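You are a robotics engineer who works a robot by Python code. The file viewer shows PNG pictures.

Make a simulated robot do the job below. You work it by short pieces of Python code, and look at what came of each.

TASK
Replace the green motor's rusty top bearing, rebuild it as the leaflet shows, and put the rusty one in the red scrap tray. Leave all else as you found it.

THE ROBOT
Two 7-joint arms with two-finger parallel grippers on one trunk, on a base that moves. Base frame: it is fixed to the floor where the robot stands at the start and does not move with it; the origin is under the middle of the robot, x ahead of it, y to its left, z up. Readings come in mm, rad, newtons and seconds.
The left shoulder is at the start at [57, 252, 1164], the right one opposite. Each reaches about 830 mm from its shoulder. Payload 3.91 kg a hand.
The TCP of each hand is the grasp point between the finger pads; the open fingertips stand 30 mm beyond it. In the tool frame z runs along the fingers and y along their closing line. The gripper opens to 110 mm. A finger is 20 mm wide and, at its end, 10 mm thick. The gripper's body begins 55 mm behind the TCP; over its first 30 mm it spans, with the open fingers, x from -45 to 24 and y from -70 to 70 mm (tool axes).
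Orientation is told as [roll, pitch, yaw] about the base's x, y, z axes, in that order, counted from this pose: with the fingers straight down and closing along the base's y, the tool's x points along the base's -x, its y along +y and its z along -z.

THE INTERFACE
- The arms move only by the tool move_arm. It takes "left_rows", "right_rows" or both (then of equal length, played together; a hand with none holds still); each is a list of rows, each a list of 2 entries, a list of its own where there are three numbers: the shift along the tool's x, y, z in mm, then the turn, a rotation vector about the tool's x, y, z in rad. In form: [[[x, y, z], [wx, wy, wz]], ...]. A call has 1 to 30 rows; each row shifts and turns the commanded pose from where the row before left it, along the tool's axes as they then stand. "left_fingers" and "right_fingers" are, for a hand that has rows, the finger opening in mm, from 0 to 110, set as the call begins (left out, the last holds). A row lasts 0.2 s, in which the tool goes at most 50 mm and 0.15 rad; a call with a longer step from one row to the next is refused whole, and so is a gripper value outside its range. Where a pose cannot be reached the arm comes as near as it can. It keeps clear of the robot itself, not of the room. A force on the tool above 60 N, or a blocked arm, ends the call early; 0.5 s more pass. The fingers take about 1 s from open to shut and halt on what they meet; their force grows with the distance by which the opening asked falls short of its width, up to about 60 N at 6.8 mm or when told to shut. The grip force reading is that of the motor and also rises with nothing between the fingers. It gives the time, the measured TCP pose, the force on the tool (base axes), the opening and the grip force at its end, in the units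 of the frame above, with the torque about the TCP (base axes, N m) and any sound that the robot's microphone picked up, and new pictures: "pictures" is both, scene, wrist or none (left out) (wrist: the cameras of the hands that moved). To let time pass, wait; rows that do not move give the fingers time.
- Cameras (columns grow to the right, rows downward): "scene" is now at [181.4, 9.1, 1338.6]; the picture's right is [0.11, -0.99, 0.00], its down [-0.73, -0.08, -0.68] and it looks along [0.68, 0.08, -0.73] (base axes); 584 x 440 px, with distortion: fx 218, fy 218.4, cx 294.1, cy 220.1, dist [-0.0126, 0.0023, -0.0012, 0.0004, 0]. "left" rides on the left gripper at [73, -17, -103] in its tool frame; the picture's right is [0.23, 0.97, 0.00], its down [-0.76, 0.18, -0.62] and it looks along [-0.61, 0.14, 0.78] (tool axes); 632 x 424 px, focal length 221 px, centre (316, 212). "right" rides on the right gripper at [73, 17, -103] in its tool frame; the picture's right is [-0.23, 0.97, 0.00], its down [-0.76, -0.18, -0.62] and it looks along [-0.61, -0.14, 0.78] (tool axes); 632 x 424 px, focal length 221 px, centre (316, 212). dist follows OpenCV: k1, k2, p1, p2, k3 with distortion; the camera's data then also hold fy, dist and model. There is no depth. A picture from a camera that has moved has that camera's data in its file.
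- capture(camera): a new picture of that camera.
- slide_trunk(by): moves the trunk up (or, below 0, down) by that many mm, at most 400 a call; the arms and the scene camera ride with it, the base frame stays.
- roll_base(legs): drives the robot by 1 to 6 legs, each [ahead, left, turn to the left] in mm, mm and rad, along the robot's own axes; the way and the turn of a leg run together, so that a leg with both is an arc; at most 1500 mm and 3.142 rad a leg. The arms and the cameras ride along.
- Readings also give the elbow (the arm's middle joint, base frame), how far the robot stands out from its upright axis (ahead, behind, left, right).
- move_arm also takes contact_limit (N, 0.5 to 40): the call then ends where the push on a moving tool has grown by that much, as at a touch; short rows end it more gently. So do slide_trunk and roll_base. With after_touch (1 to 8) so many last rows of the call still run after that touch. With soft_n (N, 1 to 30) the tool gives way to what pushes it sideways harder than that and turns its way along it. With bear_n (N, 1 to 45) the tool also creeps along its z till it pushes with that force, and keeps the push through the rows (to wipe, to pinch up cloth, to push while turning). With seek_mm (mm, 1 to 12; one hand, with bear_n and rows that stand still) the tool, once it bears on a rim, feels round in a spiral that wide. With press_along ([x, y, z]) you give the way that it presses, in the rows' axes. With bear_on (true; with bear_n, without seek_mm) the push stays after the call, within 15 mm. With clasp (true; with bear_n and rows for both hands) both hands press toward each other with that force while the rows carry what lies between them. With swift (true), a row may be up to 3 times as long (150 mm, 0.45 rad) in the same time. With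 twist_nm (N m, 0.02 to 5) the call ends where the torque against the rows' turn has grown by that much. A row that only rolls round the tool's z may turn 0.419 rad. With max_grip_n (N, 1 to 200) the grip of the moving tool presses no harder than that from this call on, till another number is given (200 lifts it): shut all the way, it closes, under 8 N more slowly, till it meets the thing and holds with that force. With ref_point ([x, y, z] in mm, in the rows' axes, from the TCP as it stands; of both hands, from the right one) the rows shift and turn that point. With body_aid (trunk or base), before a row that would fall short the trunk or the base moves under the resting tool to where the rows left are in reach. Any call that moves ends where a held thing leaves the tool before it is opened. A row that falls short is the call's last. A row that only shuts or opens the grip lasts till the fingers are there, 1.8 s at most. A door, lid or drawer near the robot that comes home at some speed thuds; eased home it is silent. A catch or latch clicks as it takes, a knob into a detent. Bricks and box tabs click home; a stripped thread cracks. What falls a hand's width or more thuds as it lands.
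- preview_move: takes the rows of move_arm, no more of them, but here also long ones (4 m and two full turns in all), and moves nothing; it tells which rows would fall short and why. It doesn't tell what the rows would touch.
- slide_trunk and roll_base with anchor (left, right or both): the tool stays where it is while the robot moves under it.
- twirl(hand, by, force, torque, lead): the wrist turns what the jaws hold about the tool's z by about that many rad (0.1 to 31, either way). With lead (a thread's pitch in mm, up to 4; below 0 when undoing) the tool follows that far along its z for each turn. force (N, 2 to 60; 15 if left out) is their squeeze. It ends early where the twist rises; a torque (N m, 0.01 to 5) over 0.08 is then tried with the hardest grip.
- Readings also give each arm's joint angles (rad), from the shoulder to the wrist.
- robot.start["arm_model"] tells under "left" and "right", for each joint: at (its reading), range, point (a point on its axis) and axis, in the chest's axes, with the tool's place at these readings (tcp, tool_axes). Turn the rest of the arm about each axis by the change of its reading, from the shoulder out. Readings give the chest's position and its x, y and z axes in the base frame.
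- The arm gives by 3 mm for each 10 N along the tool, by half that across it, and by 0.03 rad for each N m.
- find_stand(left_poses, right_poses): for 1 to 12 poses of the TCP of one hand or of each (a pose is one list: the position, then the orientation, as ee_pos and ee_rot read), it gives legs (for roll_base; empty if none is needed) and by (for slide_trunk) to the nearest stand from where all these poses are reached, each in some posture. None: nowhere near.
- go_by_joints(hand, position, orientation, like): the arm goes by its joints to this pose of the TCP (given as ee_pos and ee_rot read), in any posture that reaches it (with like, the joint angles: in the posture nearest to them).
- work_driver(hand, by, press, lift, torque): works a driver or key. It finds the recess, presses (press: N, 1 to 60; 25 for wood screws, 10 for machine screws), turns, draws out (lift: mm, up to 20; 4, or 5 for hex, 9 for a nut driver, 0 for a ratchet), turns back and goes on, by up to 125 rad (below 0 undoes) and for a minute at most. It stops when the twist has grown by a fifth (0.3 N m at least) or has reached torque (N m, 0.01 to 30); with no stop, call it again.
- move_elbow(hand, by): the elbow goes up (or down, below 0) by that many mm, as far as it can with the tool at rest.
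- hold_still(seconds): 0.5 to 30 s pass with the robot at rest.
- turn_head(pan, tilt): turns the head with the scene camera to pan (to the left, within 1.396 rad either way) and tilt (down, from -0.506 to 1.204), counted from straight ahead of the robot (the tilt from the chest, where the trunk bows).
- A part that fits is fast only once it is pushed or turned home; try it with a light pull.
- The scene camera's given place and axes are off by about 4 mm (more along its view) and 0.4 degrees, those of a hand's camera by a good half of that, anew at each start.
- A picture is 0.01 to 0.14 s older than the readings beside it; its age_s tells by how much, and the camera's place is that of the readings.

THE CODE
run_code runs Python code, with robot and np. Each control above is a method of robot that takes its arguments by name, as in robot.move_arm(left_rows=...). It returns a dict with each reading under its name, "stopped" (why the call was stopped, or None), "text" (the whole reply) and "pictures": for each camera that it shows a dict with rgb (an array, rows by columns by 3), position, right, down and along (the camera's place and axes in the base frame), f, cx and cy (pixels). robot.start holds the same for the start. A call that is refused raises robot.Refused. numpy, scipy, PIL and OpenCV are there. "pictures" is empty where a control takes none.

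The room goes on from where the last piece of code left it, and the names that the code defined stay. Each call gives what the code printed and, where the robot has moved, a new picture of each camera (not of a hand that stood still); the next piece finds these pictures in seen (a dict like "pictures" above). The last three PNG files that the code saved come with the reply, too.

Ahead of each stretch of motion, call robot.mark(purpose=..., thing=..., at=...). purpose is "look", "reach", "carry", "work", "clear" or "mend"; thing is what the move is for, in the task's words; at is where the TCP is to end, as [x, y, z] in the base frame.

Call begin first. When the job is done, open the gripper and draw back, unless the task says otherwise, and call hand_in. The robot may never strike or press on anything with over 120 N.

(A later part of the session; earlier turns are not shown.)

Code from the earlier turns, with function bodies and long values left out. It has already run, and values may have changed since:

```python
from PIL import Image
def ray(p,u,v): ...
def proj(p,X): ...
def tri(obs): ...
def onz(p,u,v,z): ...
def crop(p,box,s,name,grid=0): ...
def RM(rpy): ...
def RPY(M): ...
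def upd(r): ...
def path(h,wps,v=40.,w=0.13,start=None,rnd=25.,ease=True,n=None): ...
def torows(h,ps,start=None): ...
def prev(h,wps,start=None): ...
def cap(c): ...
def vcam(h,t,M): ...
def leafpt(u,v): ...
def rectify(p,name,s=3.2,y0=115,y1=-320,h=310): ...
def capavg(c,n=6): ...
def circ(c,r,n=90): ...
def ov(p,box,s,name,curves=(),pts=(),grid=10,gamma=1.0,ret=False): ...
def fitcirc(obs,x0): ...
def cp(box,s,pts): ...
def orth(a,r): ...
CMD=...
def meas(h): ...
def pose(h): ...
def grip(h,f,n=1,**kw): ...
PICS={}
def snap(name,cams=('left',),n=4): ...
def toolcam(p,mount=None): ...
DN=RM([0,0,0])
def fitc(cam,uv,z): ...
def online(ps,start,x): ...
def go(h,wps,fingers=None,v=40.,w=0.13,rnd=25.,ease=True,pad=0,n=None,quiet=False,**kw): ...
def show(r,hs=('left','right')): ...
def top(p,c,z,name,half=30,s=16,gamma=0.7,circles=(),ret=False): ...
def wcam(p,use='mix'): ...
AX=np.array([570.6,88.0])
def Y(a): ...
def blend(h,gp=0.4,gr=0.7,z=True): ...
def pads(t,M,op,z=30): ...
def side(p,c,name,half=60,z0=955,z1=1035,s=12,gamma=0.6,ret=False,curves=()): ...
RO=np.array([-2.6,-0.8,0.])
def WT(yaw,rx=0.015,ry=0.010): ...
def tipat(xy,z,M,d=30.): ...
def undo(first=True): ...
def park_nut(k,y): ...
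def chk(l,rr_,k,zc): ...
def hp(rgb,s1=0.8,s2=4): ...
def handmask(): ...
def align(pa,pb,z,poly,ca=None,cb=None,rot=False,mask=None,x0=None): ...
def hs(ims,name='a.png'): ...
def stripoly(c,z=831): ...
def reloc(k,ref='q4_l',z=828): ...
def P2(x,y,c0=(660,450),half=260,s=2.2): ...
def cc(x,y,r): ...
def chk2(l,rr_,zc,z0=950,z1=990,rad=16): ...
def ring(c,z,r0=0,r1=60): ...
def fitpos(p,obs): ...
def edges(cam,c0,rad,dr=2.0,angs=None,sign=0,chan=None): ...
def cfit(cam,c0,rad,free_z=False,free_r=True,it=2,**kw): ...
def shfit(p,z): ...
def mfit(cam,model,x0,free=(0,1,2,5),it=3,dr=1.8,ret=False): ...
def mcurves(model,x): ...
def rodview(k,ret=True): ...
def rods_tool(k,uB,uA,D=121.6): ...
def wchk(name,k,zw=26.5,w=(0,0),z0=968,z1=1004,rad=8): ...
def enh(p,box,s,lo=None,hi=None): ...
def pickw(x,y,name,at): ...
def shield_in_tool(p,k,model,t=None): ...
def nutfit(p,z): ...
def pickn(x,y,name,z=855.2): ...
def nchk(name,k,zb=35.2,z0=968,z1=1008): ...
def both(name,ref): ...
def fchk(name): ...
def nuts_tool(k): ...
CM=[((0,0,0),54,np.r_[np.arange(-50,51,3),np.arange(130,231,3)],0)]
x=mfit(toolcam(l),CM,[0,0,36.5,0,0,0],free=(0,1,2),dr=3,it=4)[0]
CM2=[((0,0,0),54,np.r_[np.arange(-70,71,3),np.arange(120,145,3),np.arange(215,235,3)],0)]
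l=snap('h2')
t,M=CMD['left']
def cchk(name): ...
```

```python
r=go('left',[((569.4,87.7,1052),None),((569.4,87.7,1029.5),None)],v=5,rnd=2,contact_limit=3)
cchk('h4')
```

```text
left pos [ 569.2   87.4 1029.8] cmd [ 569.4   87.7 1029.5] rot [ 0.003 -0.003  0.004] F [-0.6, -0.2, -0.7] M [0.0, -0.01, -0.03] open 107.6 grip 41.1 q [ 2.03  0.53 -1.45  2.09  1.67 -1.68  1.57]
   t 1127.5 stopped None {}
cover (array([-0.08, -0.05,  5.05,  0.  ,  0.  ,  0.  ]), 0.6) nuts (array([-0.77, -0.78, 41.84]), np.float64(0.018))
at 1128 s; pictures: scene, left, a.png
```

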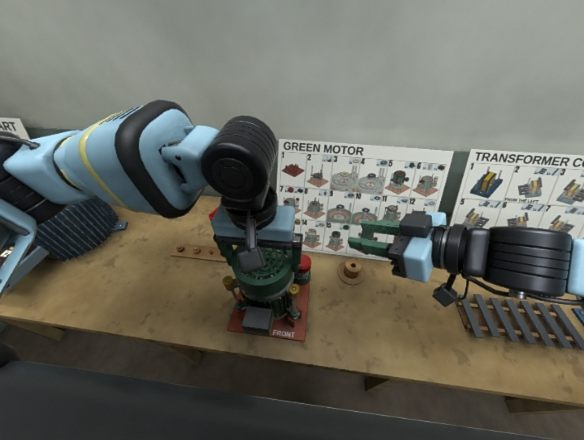

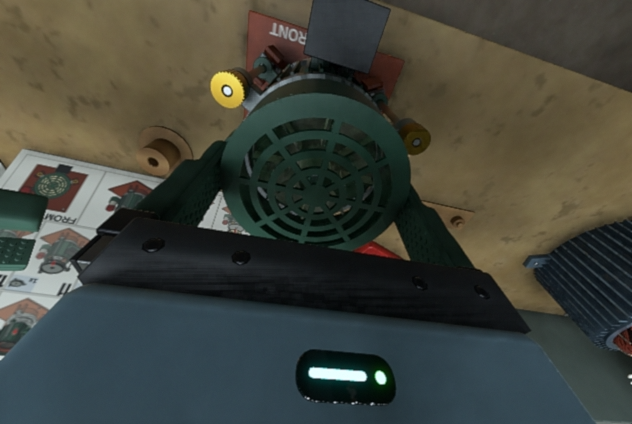

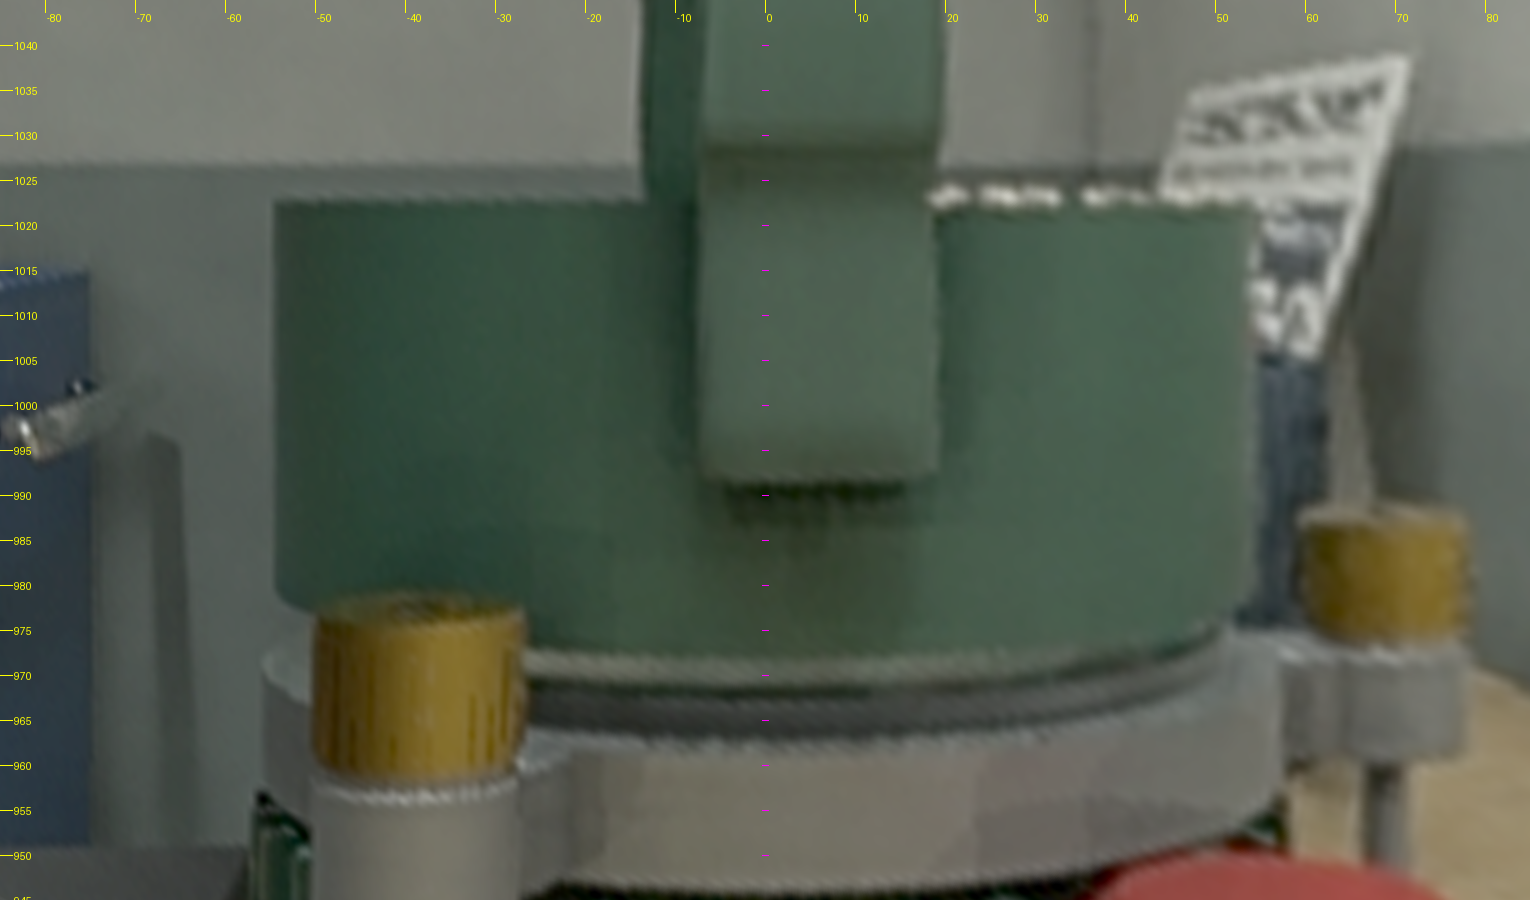

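```python
r=go('left',[((569.9,87.4,1028.7),None),((569.9,87.4,1020.5),None)],v=1.3,rnd=0.2,contact_limit=5,ease=False)
cchk('h5')
```

```text
left pos [ 569.9   88.5 1021.5] cmd [ 569.9   87.4 1020.5] rot [ 0.003 -0.003  0.004] F [-0.3, 1.0, 5.0] M [0.03, 0.09, 0.0] open 107.6 grip 41.0 q [ 2.02  0.53 -1.46  2.09  1.66 -1.67  1.57]
   t 1129.3 stopped None {'heard': 'snap'}
cover (array([ 0.02, -0.17,  4.32,  0.  ,  0.  ,  0.  ]), 0.66) nuts (array([ 0.34, -0.4 , 34.85]), np.float64(0.0168))
at 1129 s; pictures: scene, left, a.png
```

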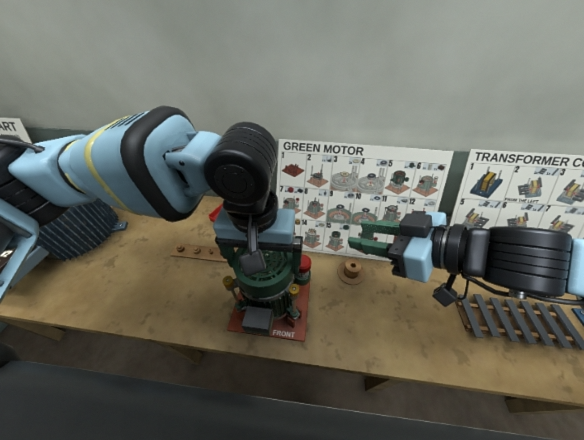

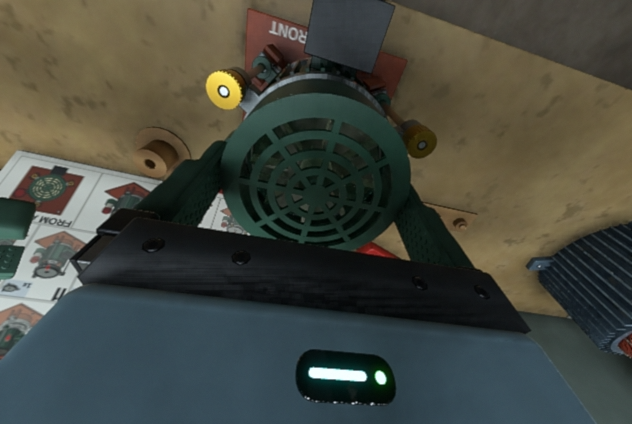

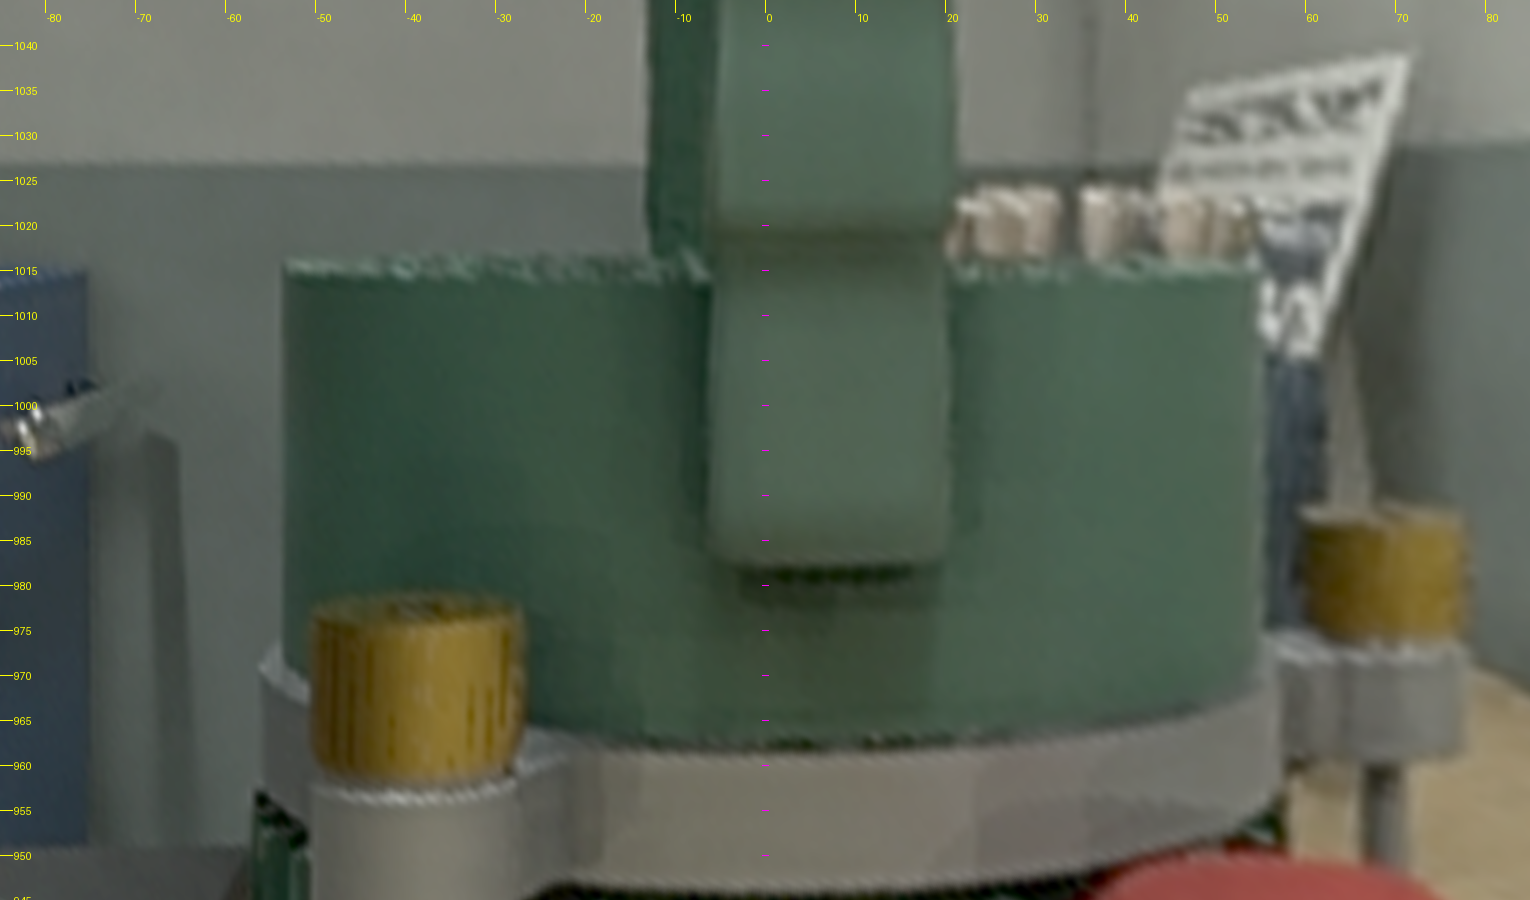

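```python
robot.mark(purpose='work',thing='fan cover',at=[570,87.6,1021])
t=CMD['left'][0].copy()
r=go('left',[(t+[0,0,-3.2],None)],v=1.6,ease=False,pad=2)
F=r['left_ft_force'][2]
r=go('left',[(t+[0,0,1.8],None)],v=2,ease=False,pad=3)
F=r['left_mean force'][2];dz=min(2.6,max(0.5,(F+3.0)/2.7+(0.5 if F>-0.5 else 0)));print(F,dz)
r=go('left',[(CMD['left'][0]+[0,0,dz],None)],v=0.7,ease=False,pad=3,contact_limit=4.5)
cchk('h6')
```

```text
left pos [ 569.8   88.  1021.6] cmd [ 569.9   87.4 1017.3] rot [ 0.003 -0.003  0.004] F [-0.6, 1.0, 9.7] M [0.07, 0.05, -0.01] open 107.6 grip 40.8 q [ 2.02  0.53 -1.46  2.09  1.65 -1.67  1.57]
   t 1130.4 stopped None {'left_mean force': [0.58, 0.81, 9.99], 'right_mean force': [0.11, 0.16, -0.44]}
left pos [ 569.8   88.  1021.6] cmd [ 569.9   87.4 1022.3] rot [ 0.003 -0.003  0.004] F [-0.2, -0.1, -3.4] M [0.02, 0.02, -0.02] open 107.6 grip 40.9 q [ 2.02  0.53 -1.46  2.09  1.65 -1.67  1.57]
   t 1131.7 stopped None {'left_mean force': [-0.28, -0.13, -3.14], 'right_mean force': [0.27, 0.11, -0.24]}
-3.14 0.5
left pos [ 569.8   88.  1021.6] cmd [ 569.9   87.4 1022.8] rot [ 0.003 -0.003  0.004] F [0.7, 0.5, -4.1] M [0.01, -0.05, -0.05] open 107.6 grip 40.9 q [ 2.02  0.53 -1.46  2.09  1.65 -1.67  1.57]
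   t 1132.7 stopped None {'left_mean force': [-0.68, -0.24, -3.42], 'right_mean force': [0.18, -0.17, 0.16]}
cover (array([-0.02,  0.03,  4.61,  0.  ,  0.  ,  0.  ]), 0.64) nuts (array([ 0.09, -0.82, 33.86]), np.float64(0.0175))
at 1133 s; pictures: scene, a.png
```

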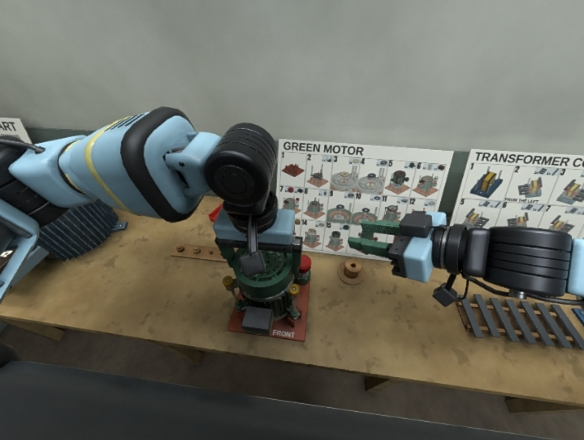

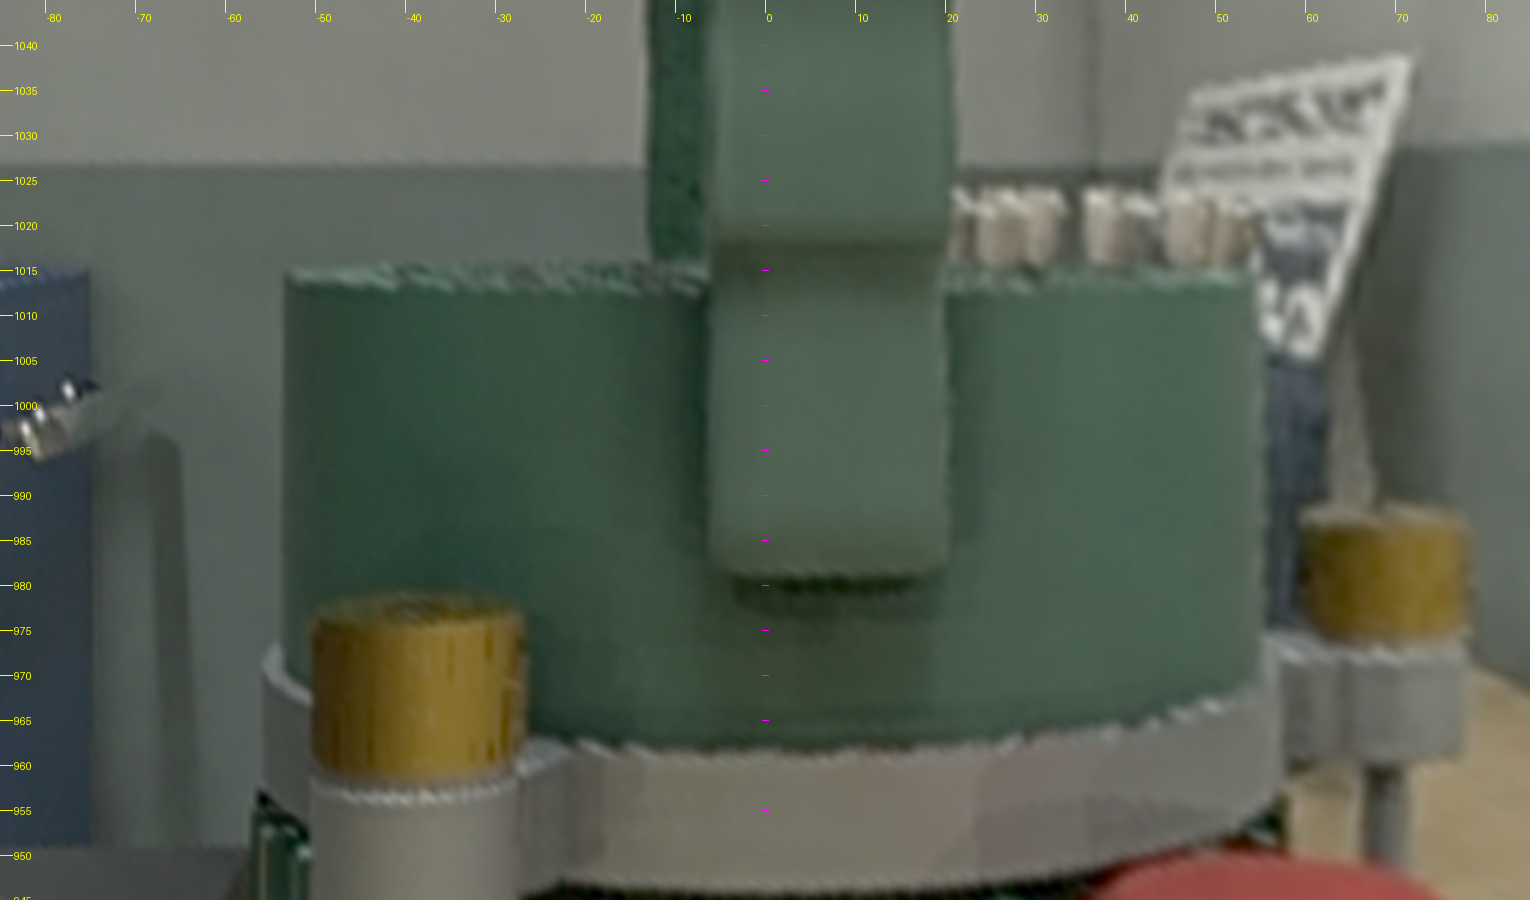

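```python
robot.mark(purpose='clear',thing='fan cover',at=[520,300,1110])
t=CMD['left'][0].copy()
go('left',[(t+[0,0,-1.0],None)],v=2,ease=False,fingers=110,pad=2)
go('left',[(t+[0,0.2,32],None)],v=6,ease=False,quiet=True)
r=go('left',[((568,95,1095),None),((520,300,1110),None)],v=38,rnd=20)
l,rr_,s=snap('e0',('left','right','scene'),n=6)
a=side(rr_,AX+RO[:2],None,half=85,z0=940,z1=1025,s=9,ret=True);a0=side(PICS['c1_r'],AX+RO[:2],None,half=85,z0=940,z1=1025,s=9,ret=True)
Image.fromarray(np.vstack([np.array(a),np.array(a0)])).save('b.png')
Image.fromarray(s['rgb']).resize((1460,1100),Image.BICUBIC).save('c.png')
```

```text
left pos [ 571.3   89.6 1022.2] cmd [ 569.9   87.4 1021.8] rot [ 0.003 -0.005  0.004] F [-0.6, 0.4, 0.1] M [0.01, 0.0, 0.03] open 109.7 grip 0.0 q [ 2.02  0.53 -1.46  2.09  1.66 -1.67  1.57]
   t 1133.4 stopped None {'left_mean force': [-0.43, 0.21, -1.27], 'right_mean force': [-0.46, 0.39, 0.05]}
left pos [ 518.2  298.3 1110.2] cmd [ 520.  300. 1110.] rot [ 0.003 -0.004  0.002] F [-1.5, 0.3, 1.0] M [0.03, 0.0, -0.05] open 109.7 grip 0.0 q [ 2.12  1.21 -1.22  2.31  1.93 -1.88  1.17]
   t 1137.2 stopped None {}
at 1137 s; pictures: scene, left, b.png, c.png
```

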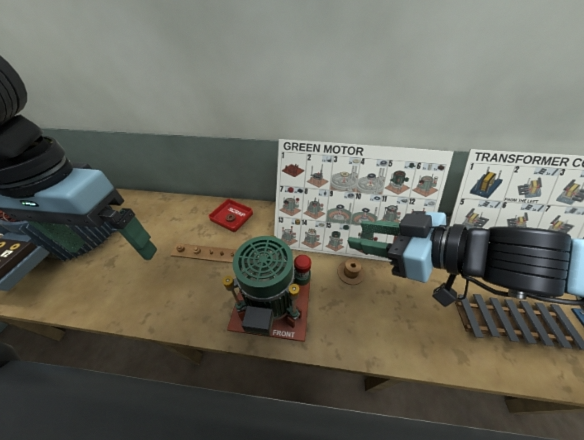

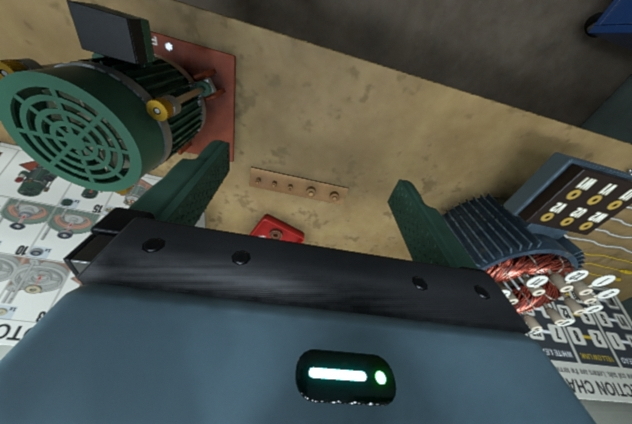

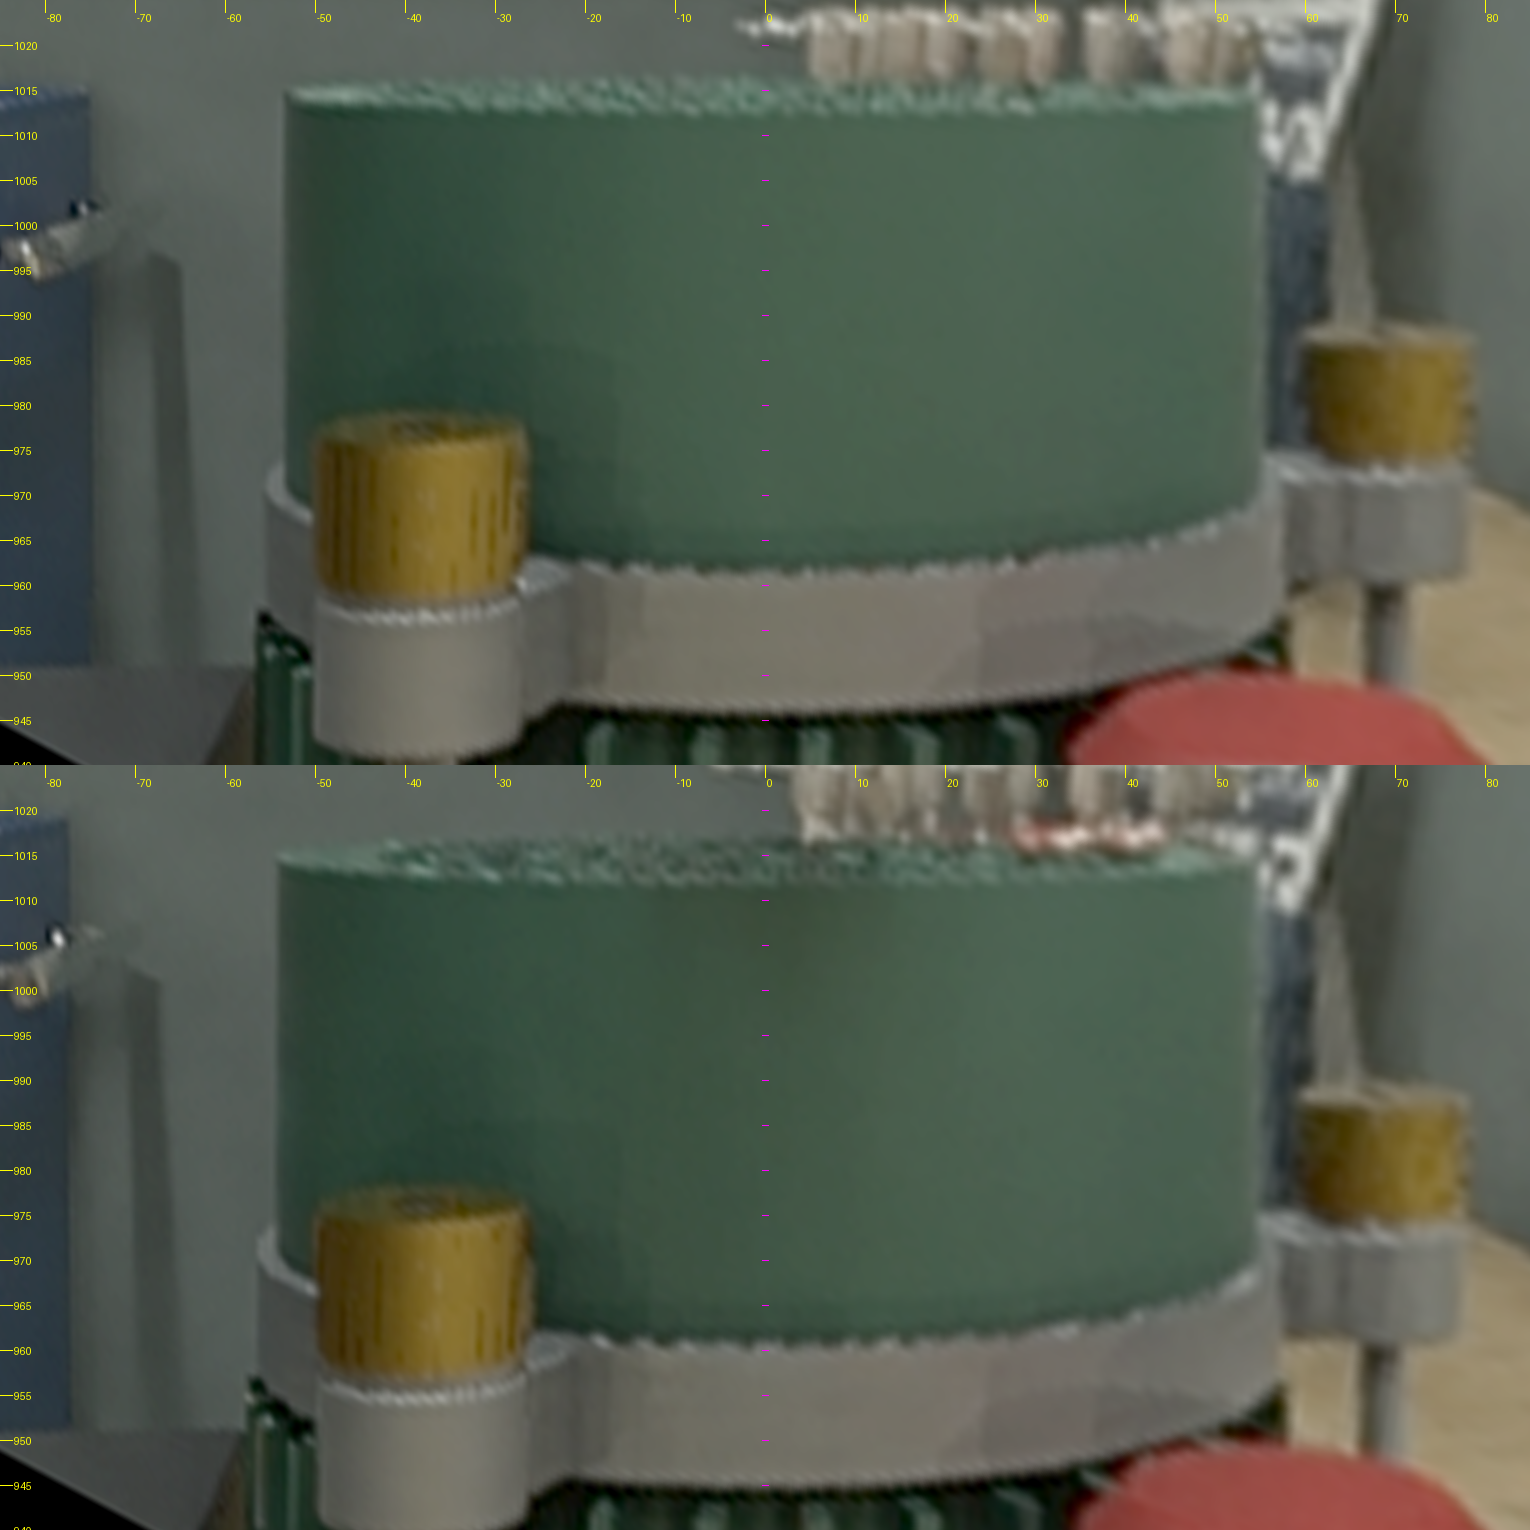

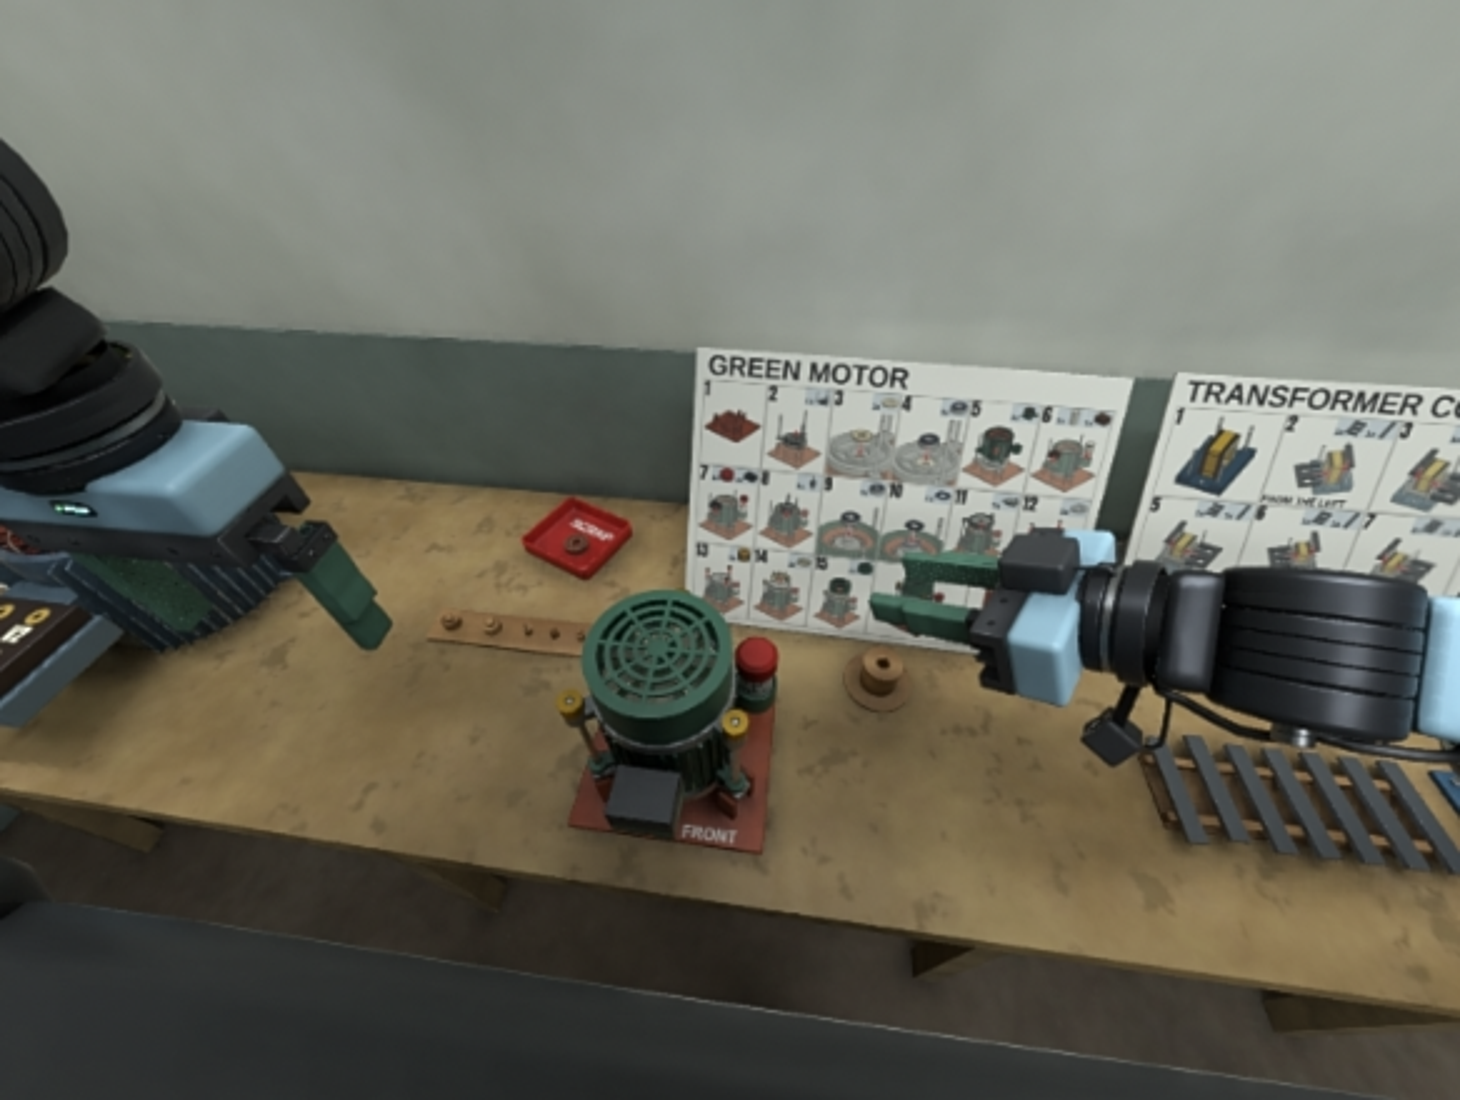

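```python
t,M=CMD['right'];print(t,meas('right')[0])
tgt=t+np.array([-45,-95,35])
ps=path('right',[(tgt,None)],30,0.13,rnd=10,ease=True,n=None)
p=robot.preview_move(right_rows=torows('right',ps));print(p['text'][:600])
```

```text
[ 621.2 -101.5 1047.2] [ 622.9 -102.3 1042.4]
right hand would fall short: row 5, 6 (row 5: joint 3, 4, 7 at its end (1 is at the shoulder); short by 6.0 mm and 0.0 rad; another posture of the arm reaches the last pose; with body_aid the robot looks for a place from which the rows are in reach)
at 1137 s; pictures: scene
```

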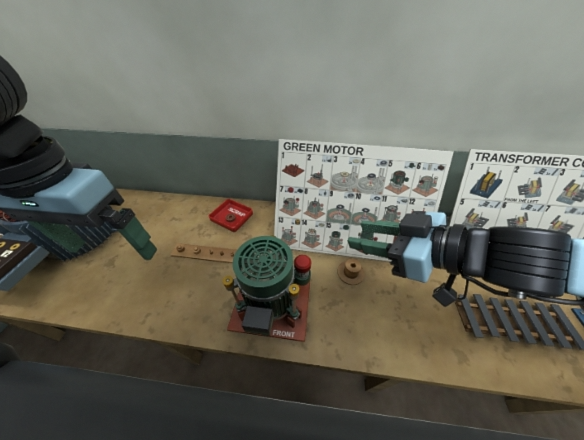

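```python
CMD['right']=meas('right');t,M=CMD['right']
for d in([0,-90,30],[10,-90,10],[20,-80,40],[0,-80,0],[-10,-70,20]):
    ps=path('right',[(t+np.array(d),None)],30,0.13,rnd=10,ease=True,n=None)
    print(d,robot.preview_move(right_rows=torows('right',ps))['text'][:200])
```

```text
[0, -90, 30] right hand would fall short: row 4, 5 (row 4: joint 3, 7 at its end (1 is at the shoulder); short by 8.0 mm and 0.0 rad; another posture of the arm reaches the last pose; with body_aid the robot looks
[10, -90, 10] right hand would fall short: row 5 (row 5: joint 3, 7 at its end (1 is at the shoulder); short by 11.0 mm and 0.0 rad; another posture of the arm reaches the last pose; with body_aid the robot looks f
[20, -80, 40] right hand would fall short: row 4 (row 4: joint 7 at its end (1 is at the shoulder); short by 7.0 mm and 0.0 rad; another posture of the arm reaches the last pose; with body_aid the robot looks for a
[0, -80, 0] every row is in reach
[-10, -70, 20] every row is in reach
at 1137 s; pictures: scene
```

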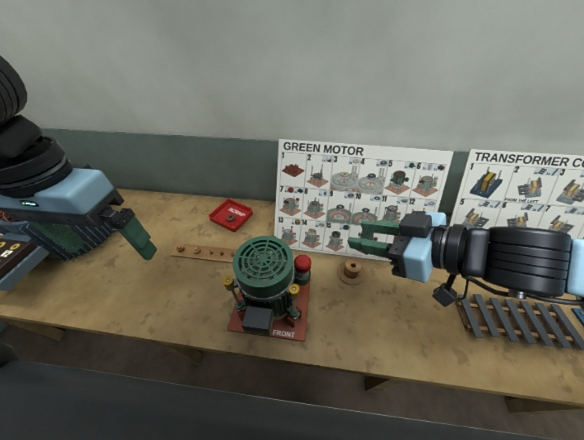

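```python
t,M=CMD['right'];tgt=t+np.array([-10,-70,20])
robot.mark(purpose='clear',thing='green motor',at=[round(float(v),1) for v in tgt])
r=go('right',[(tgt,None)],v=22,fingers=80)
s=snap('e1',('scene',),n=4)
Image.fromarray(np.vstack([np.array(Image.fromarray(PICS[k]['rgb'][100:400]).resize((1460,750),Image.BICUBIC)) for k in('e1_s','f0_s')])).save('c.png')
```

```text
right pos [ 613.1 -170.4 1062.8] cmd [ 612.9 -172.3 1062.4] rot [ 0.004 -1.1    1.004] F [-0.9, 0.8, 0.5] M [0.01, -0.03, -0.03] open 80.3 grip 0.0 q [ 2.57  1.26 -2.26  2.39 -1.74  0.26 -2.93]
   t 1138.7 stopped None {}
at 1139 s; pictures: scene, right, c.png
```

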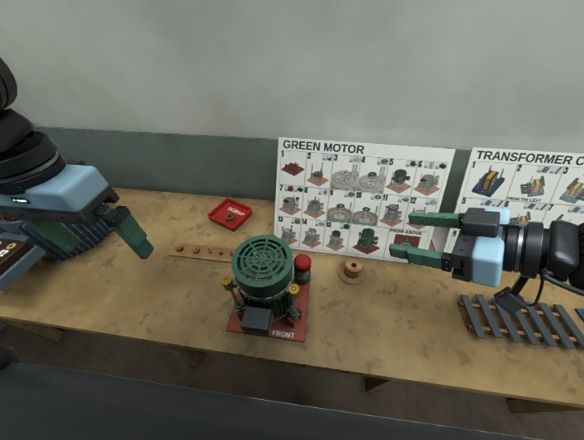

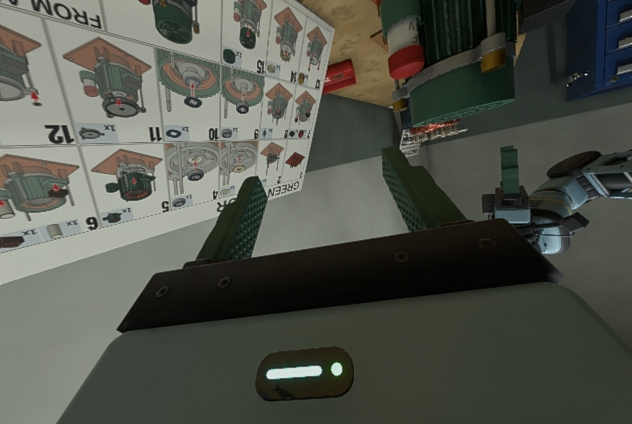

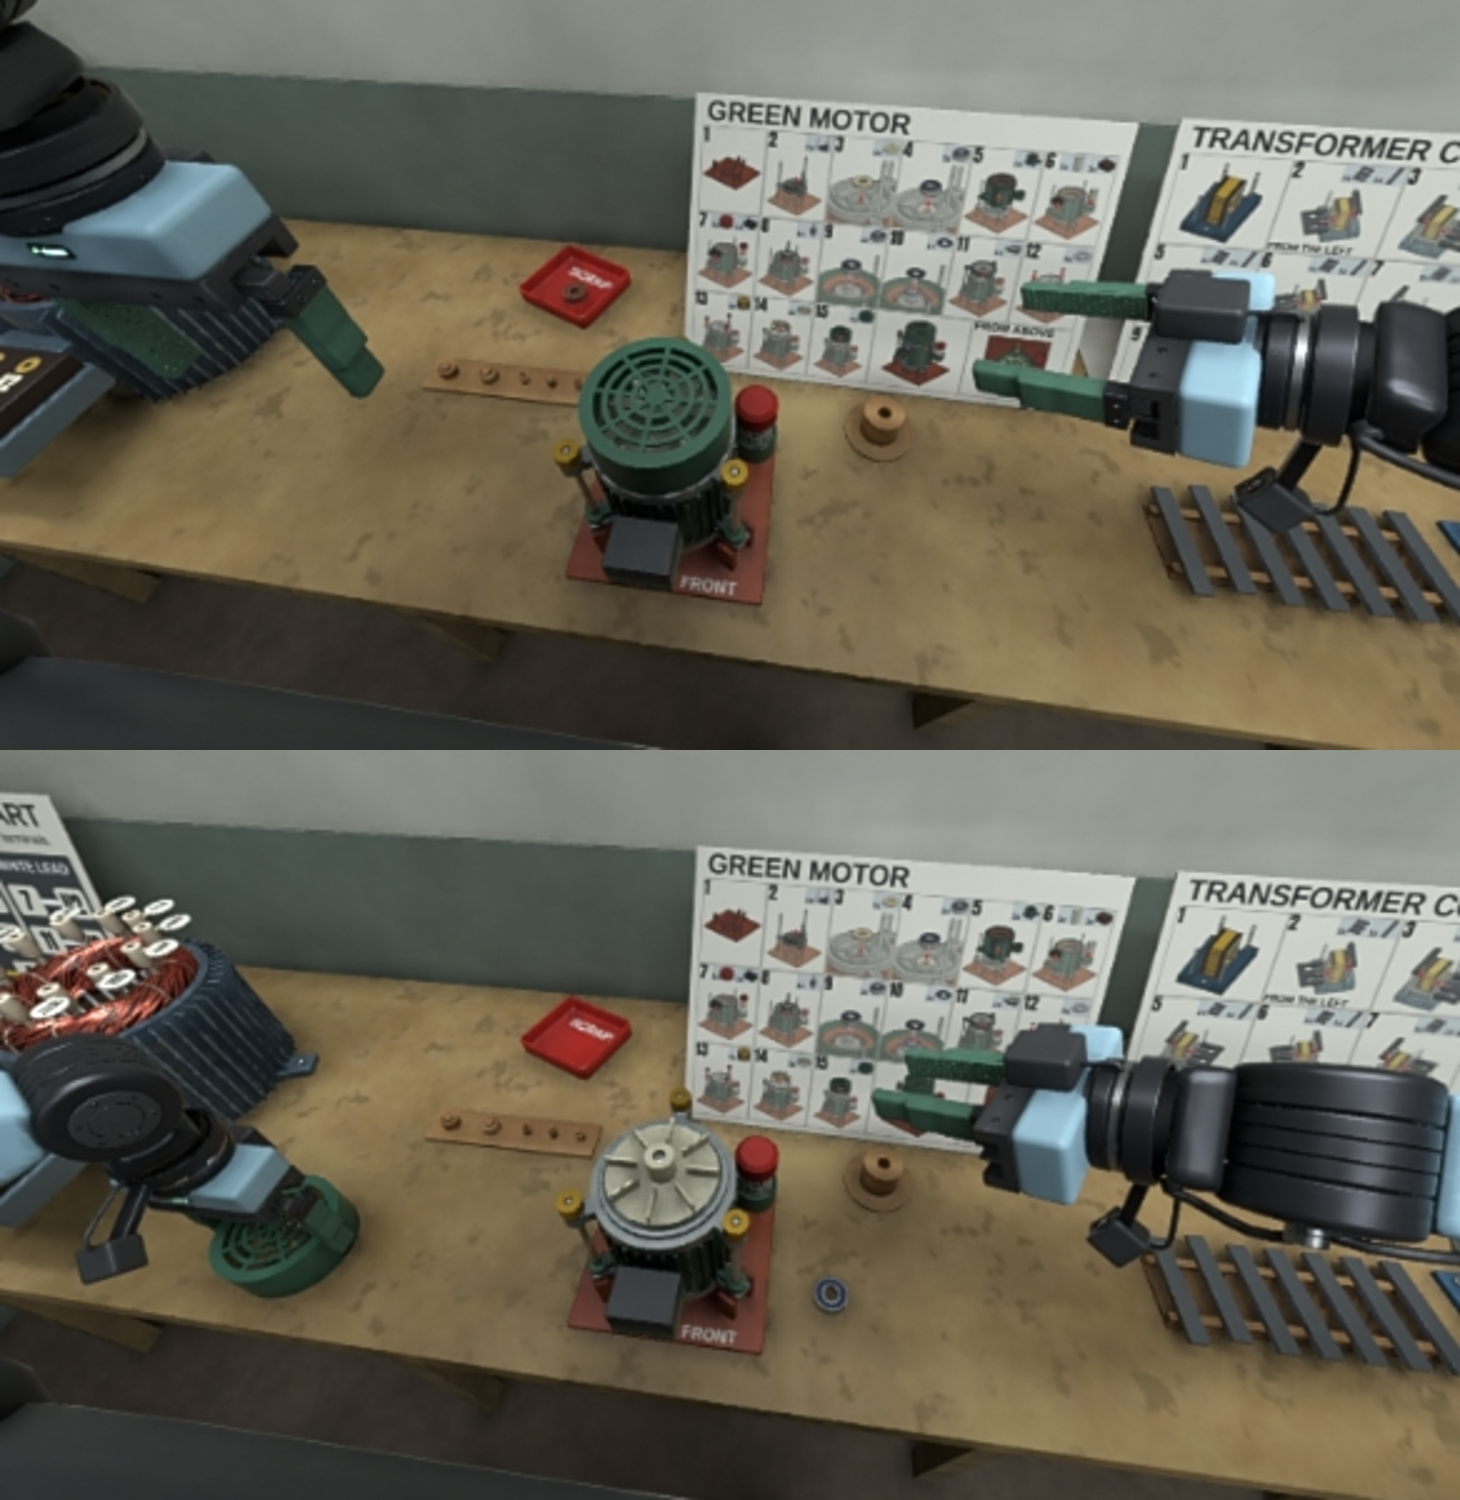

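Request:
hand_in()

```text
Handed in.
```

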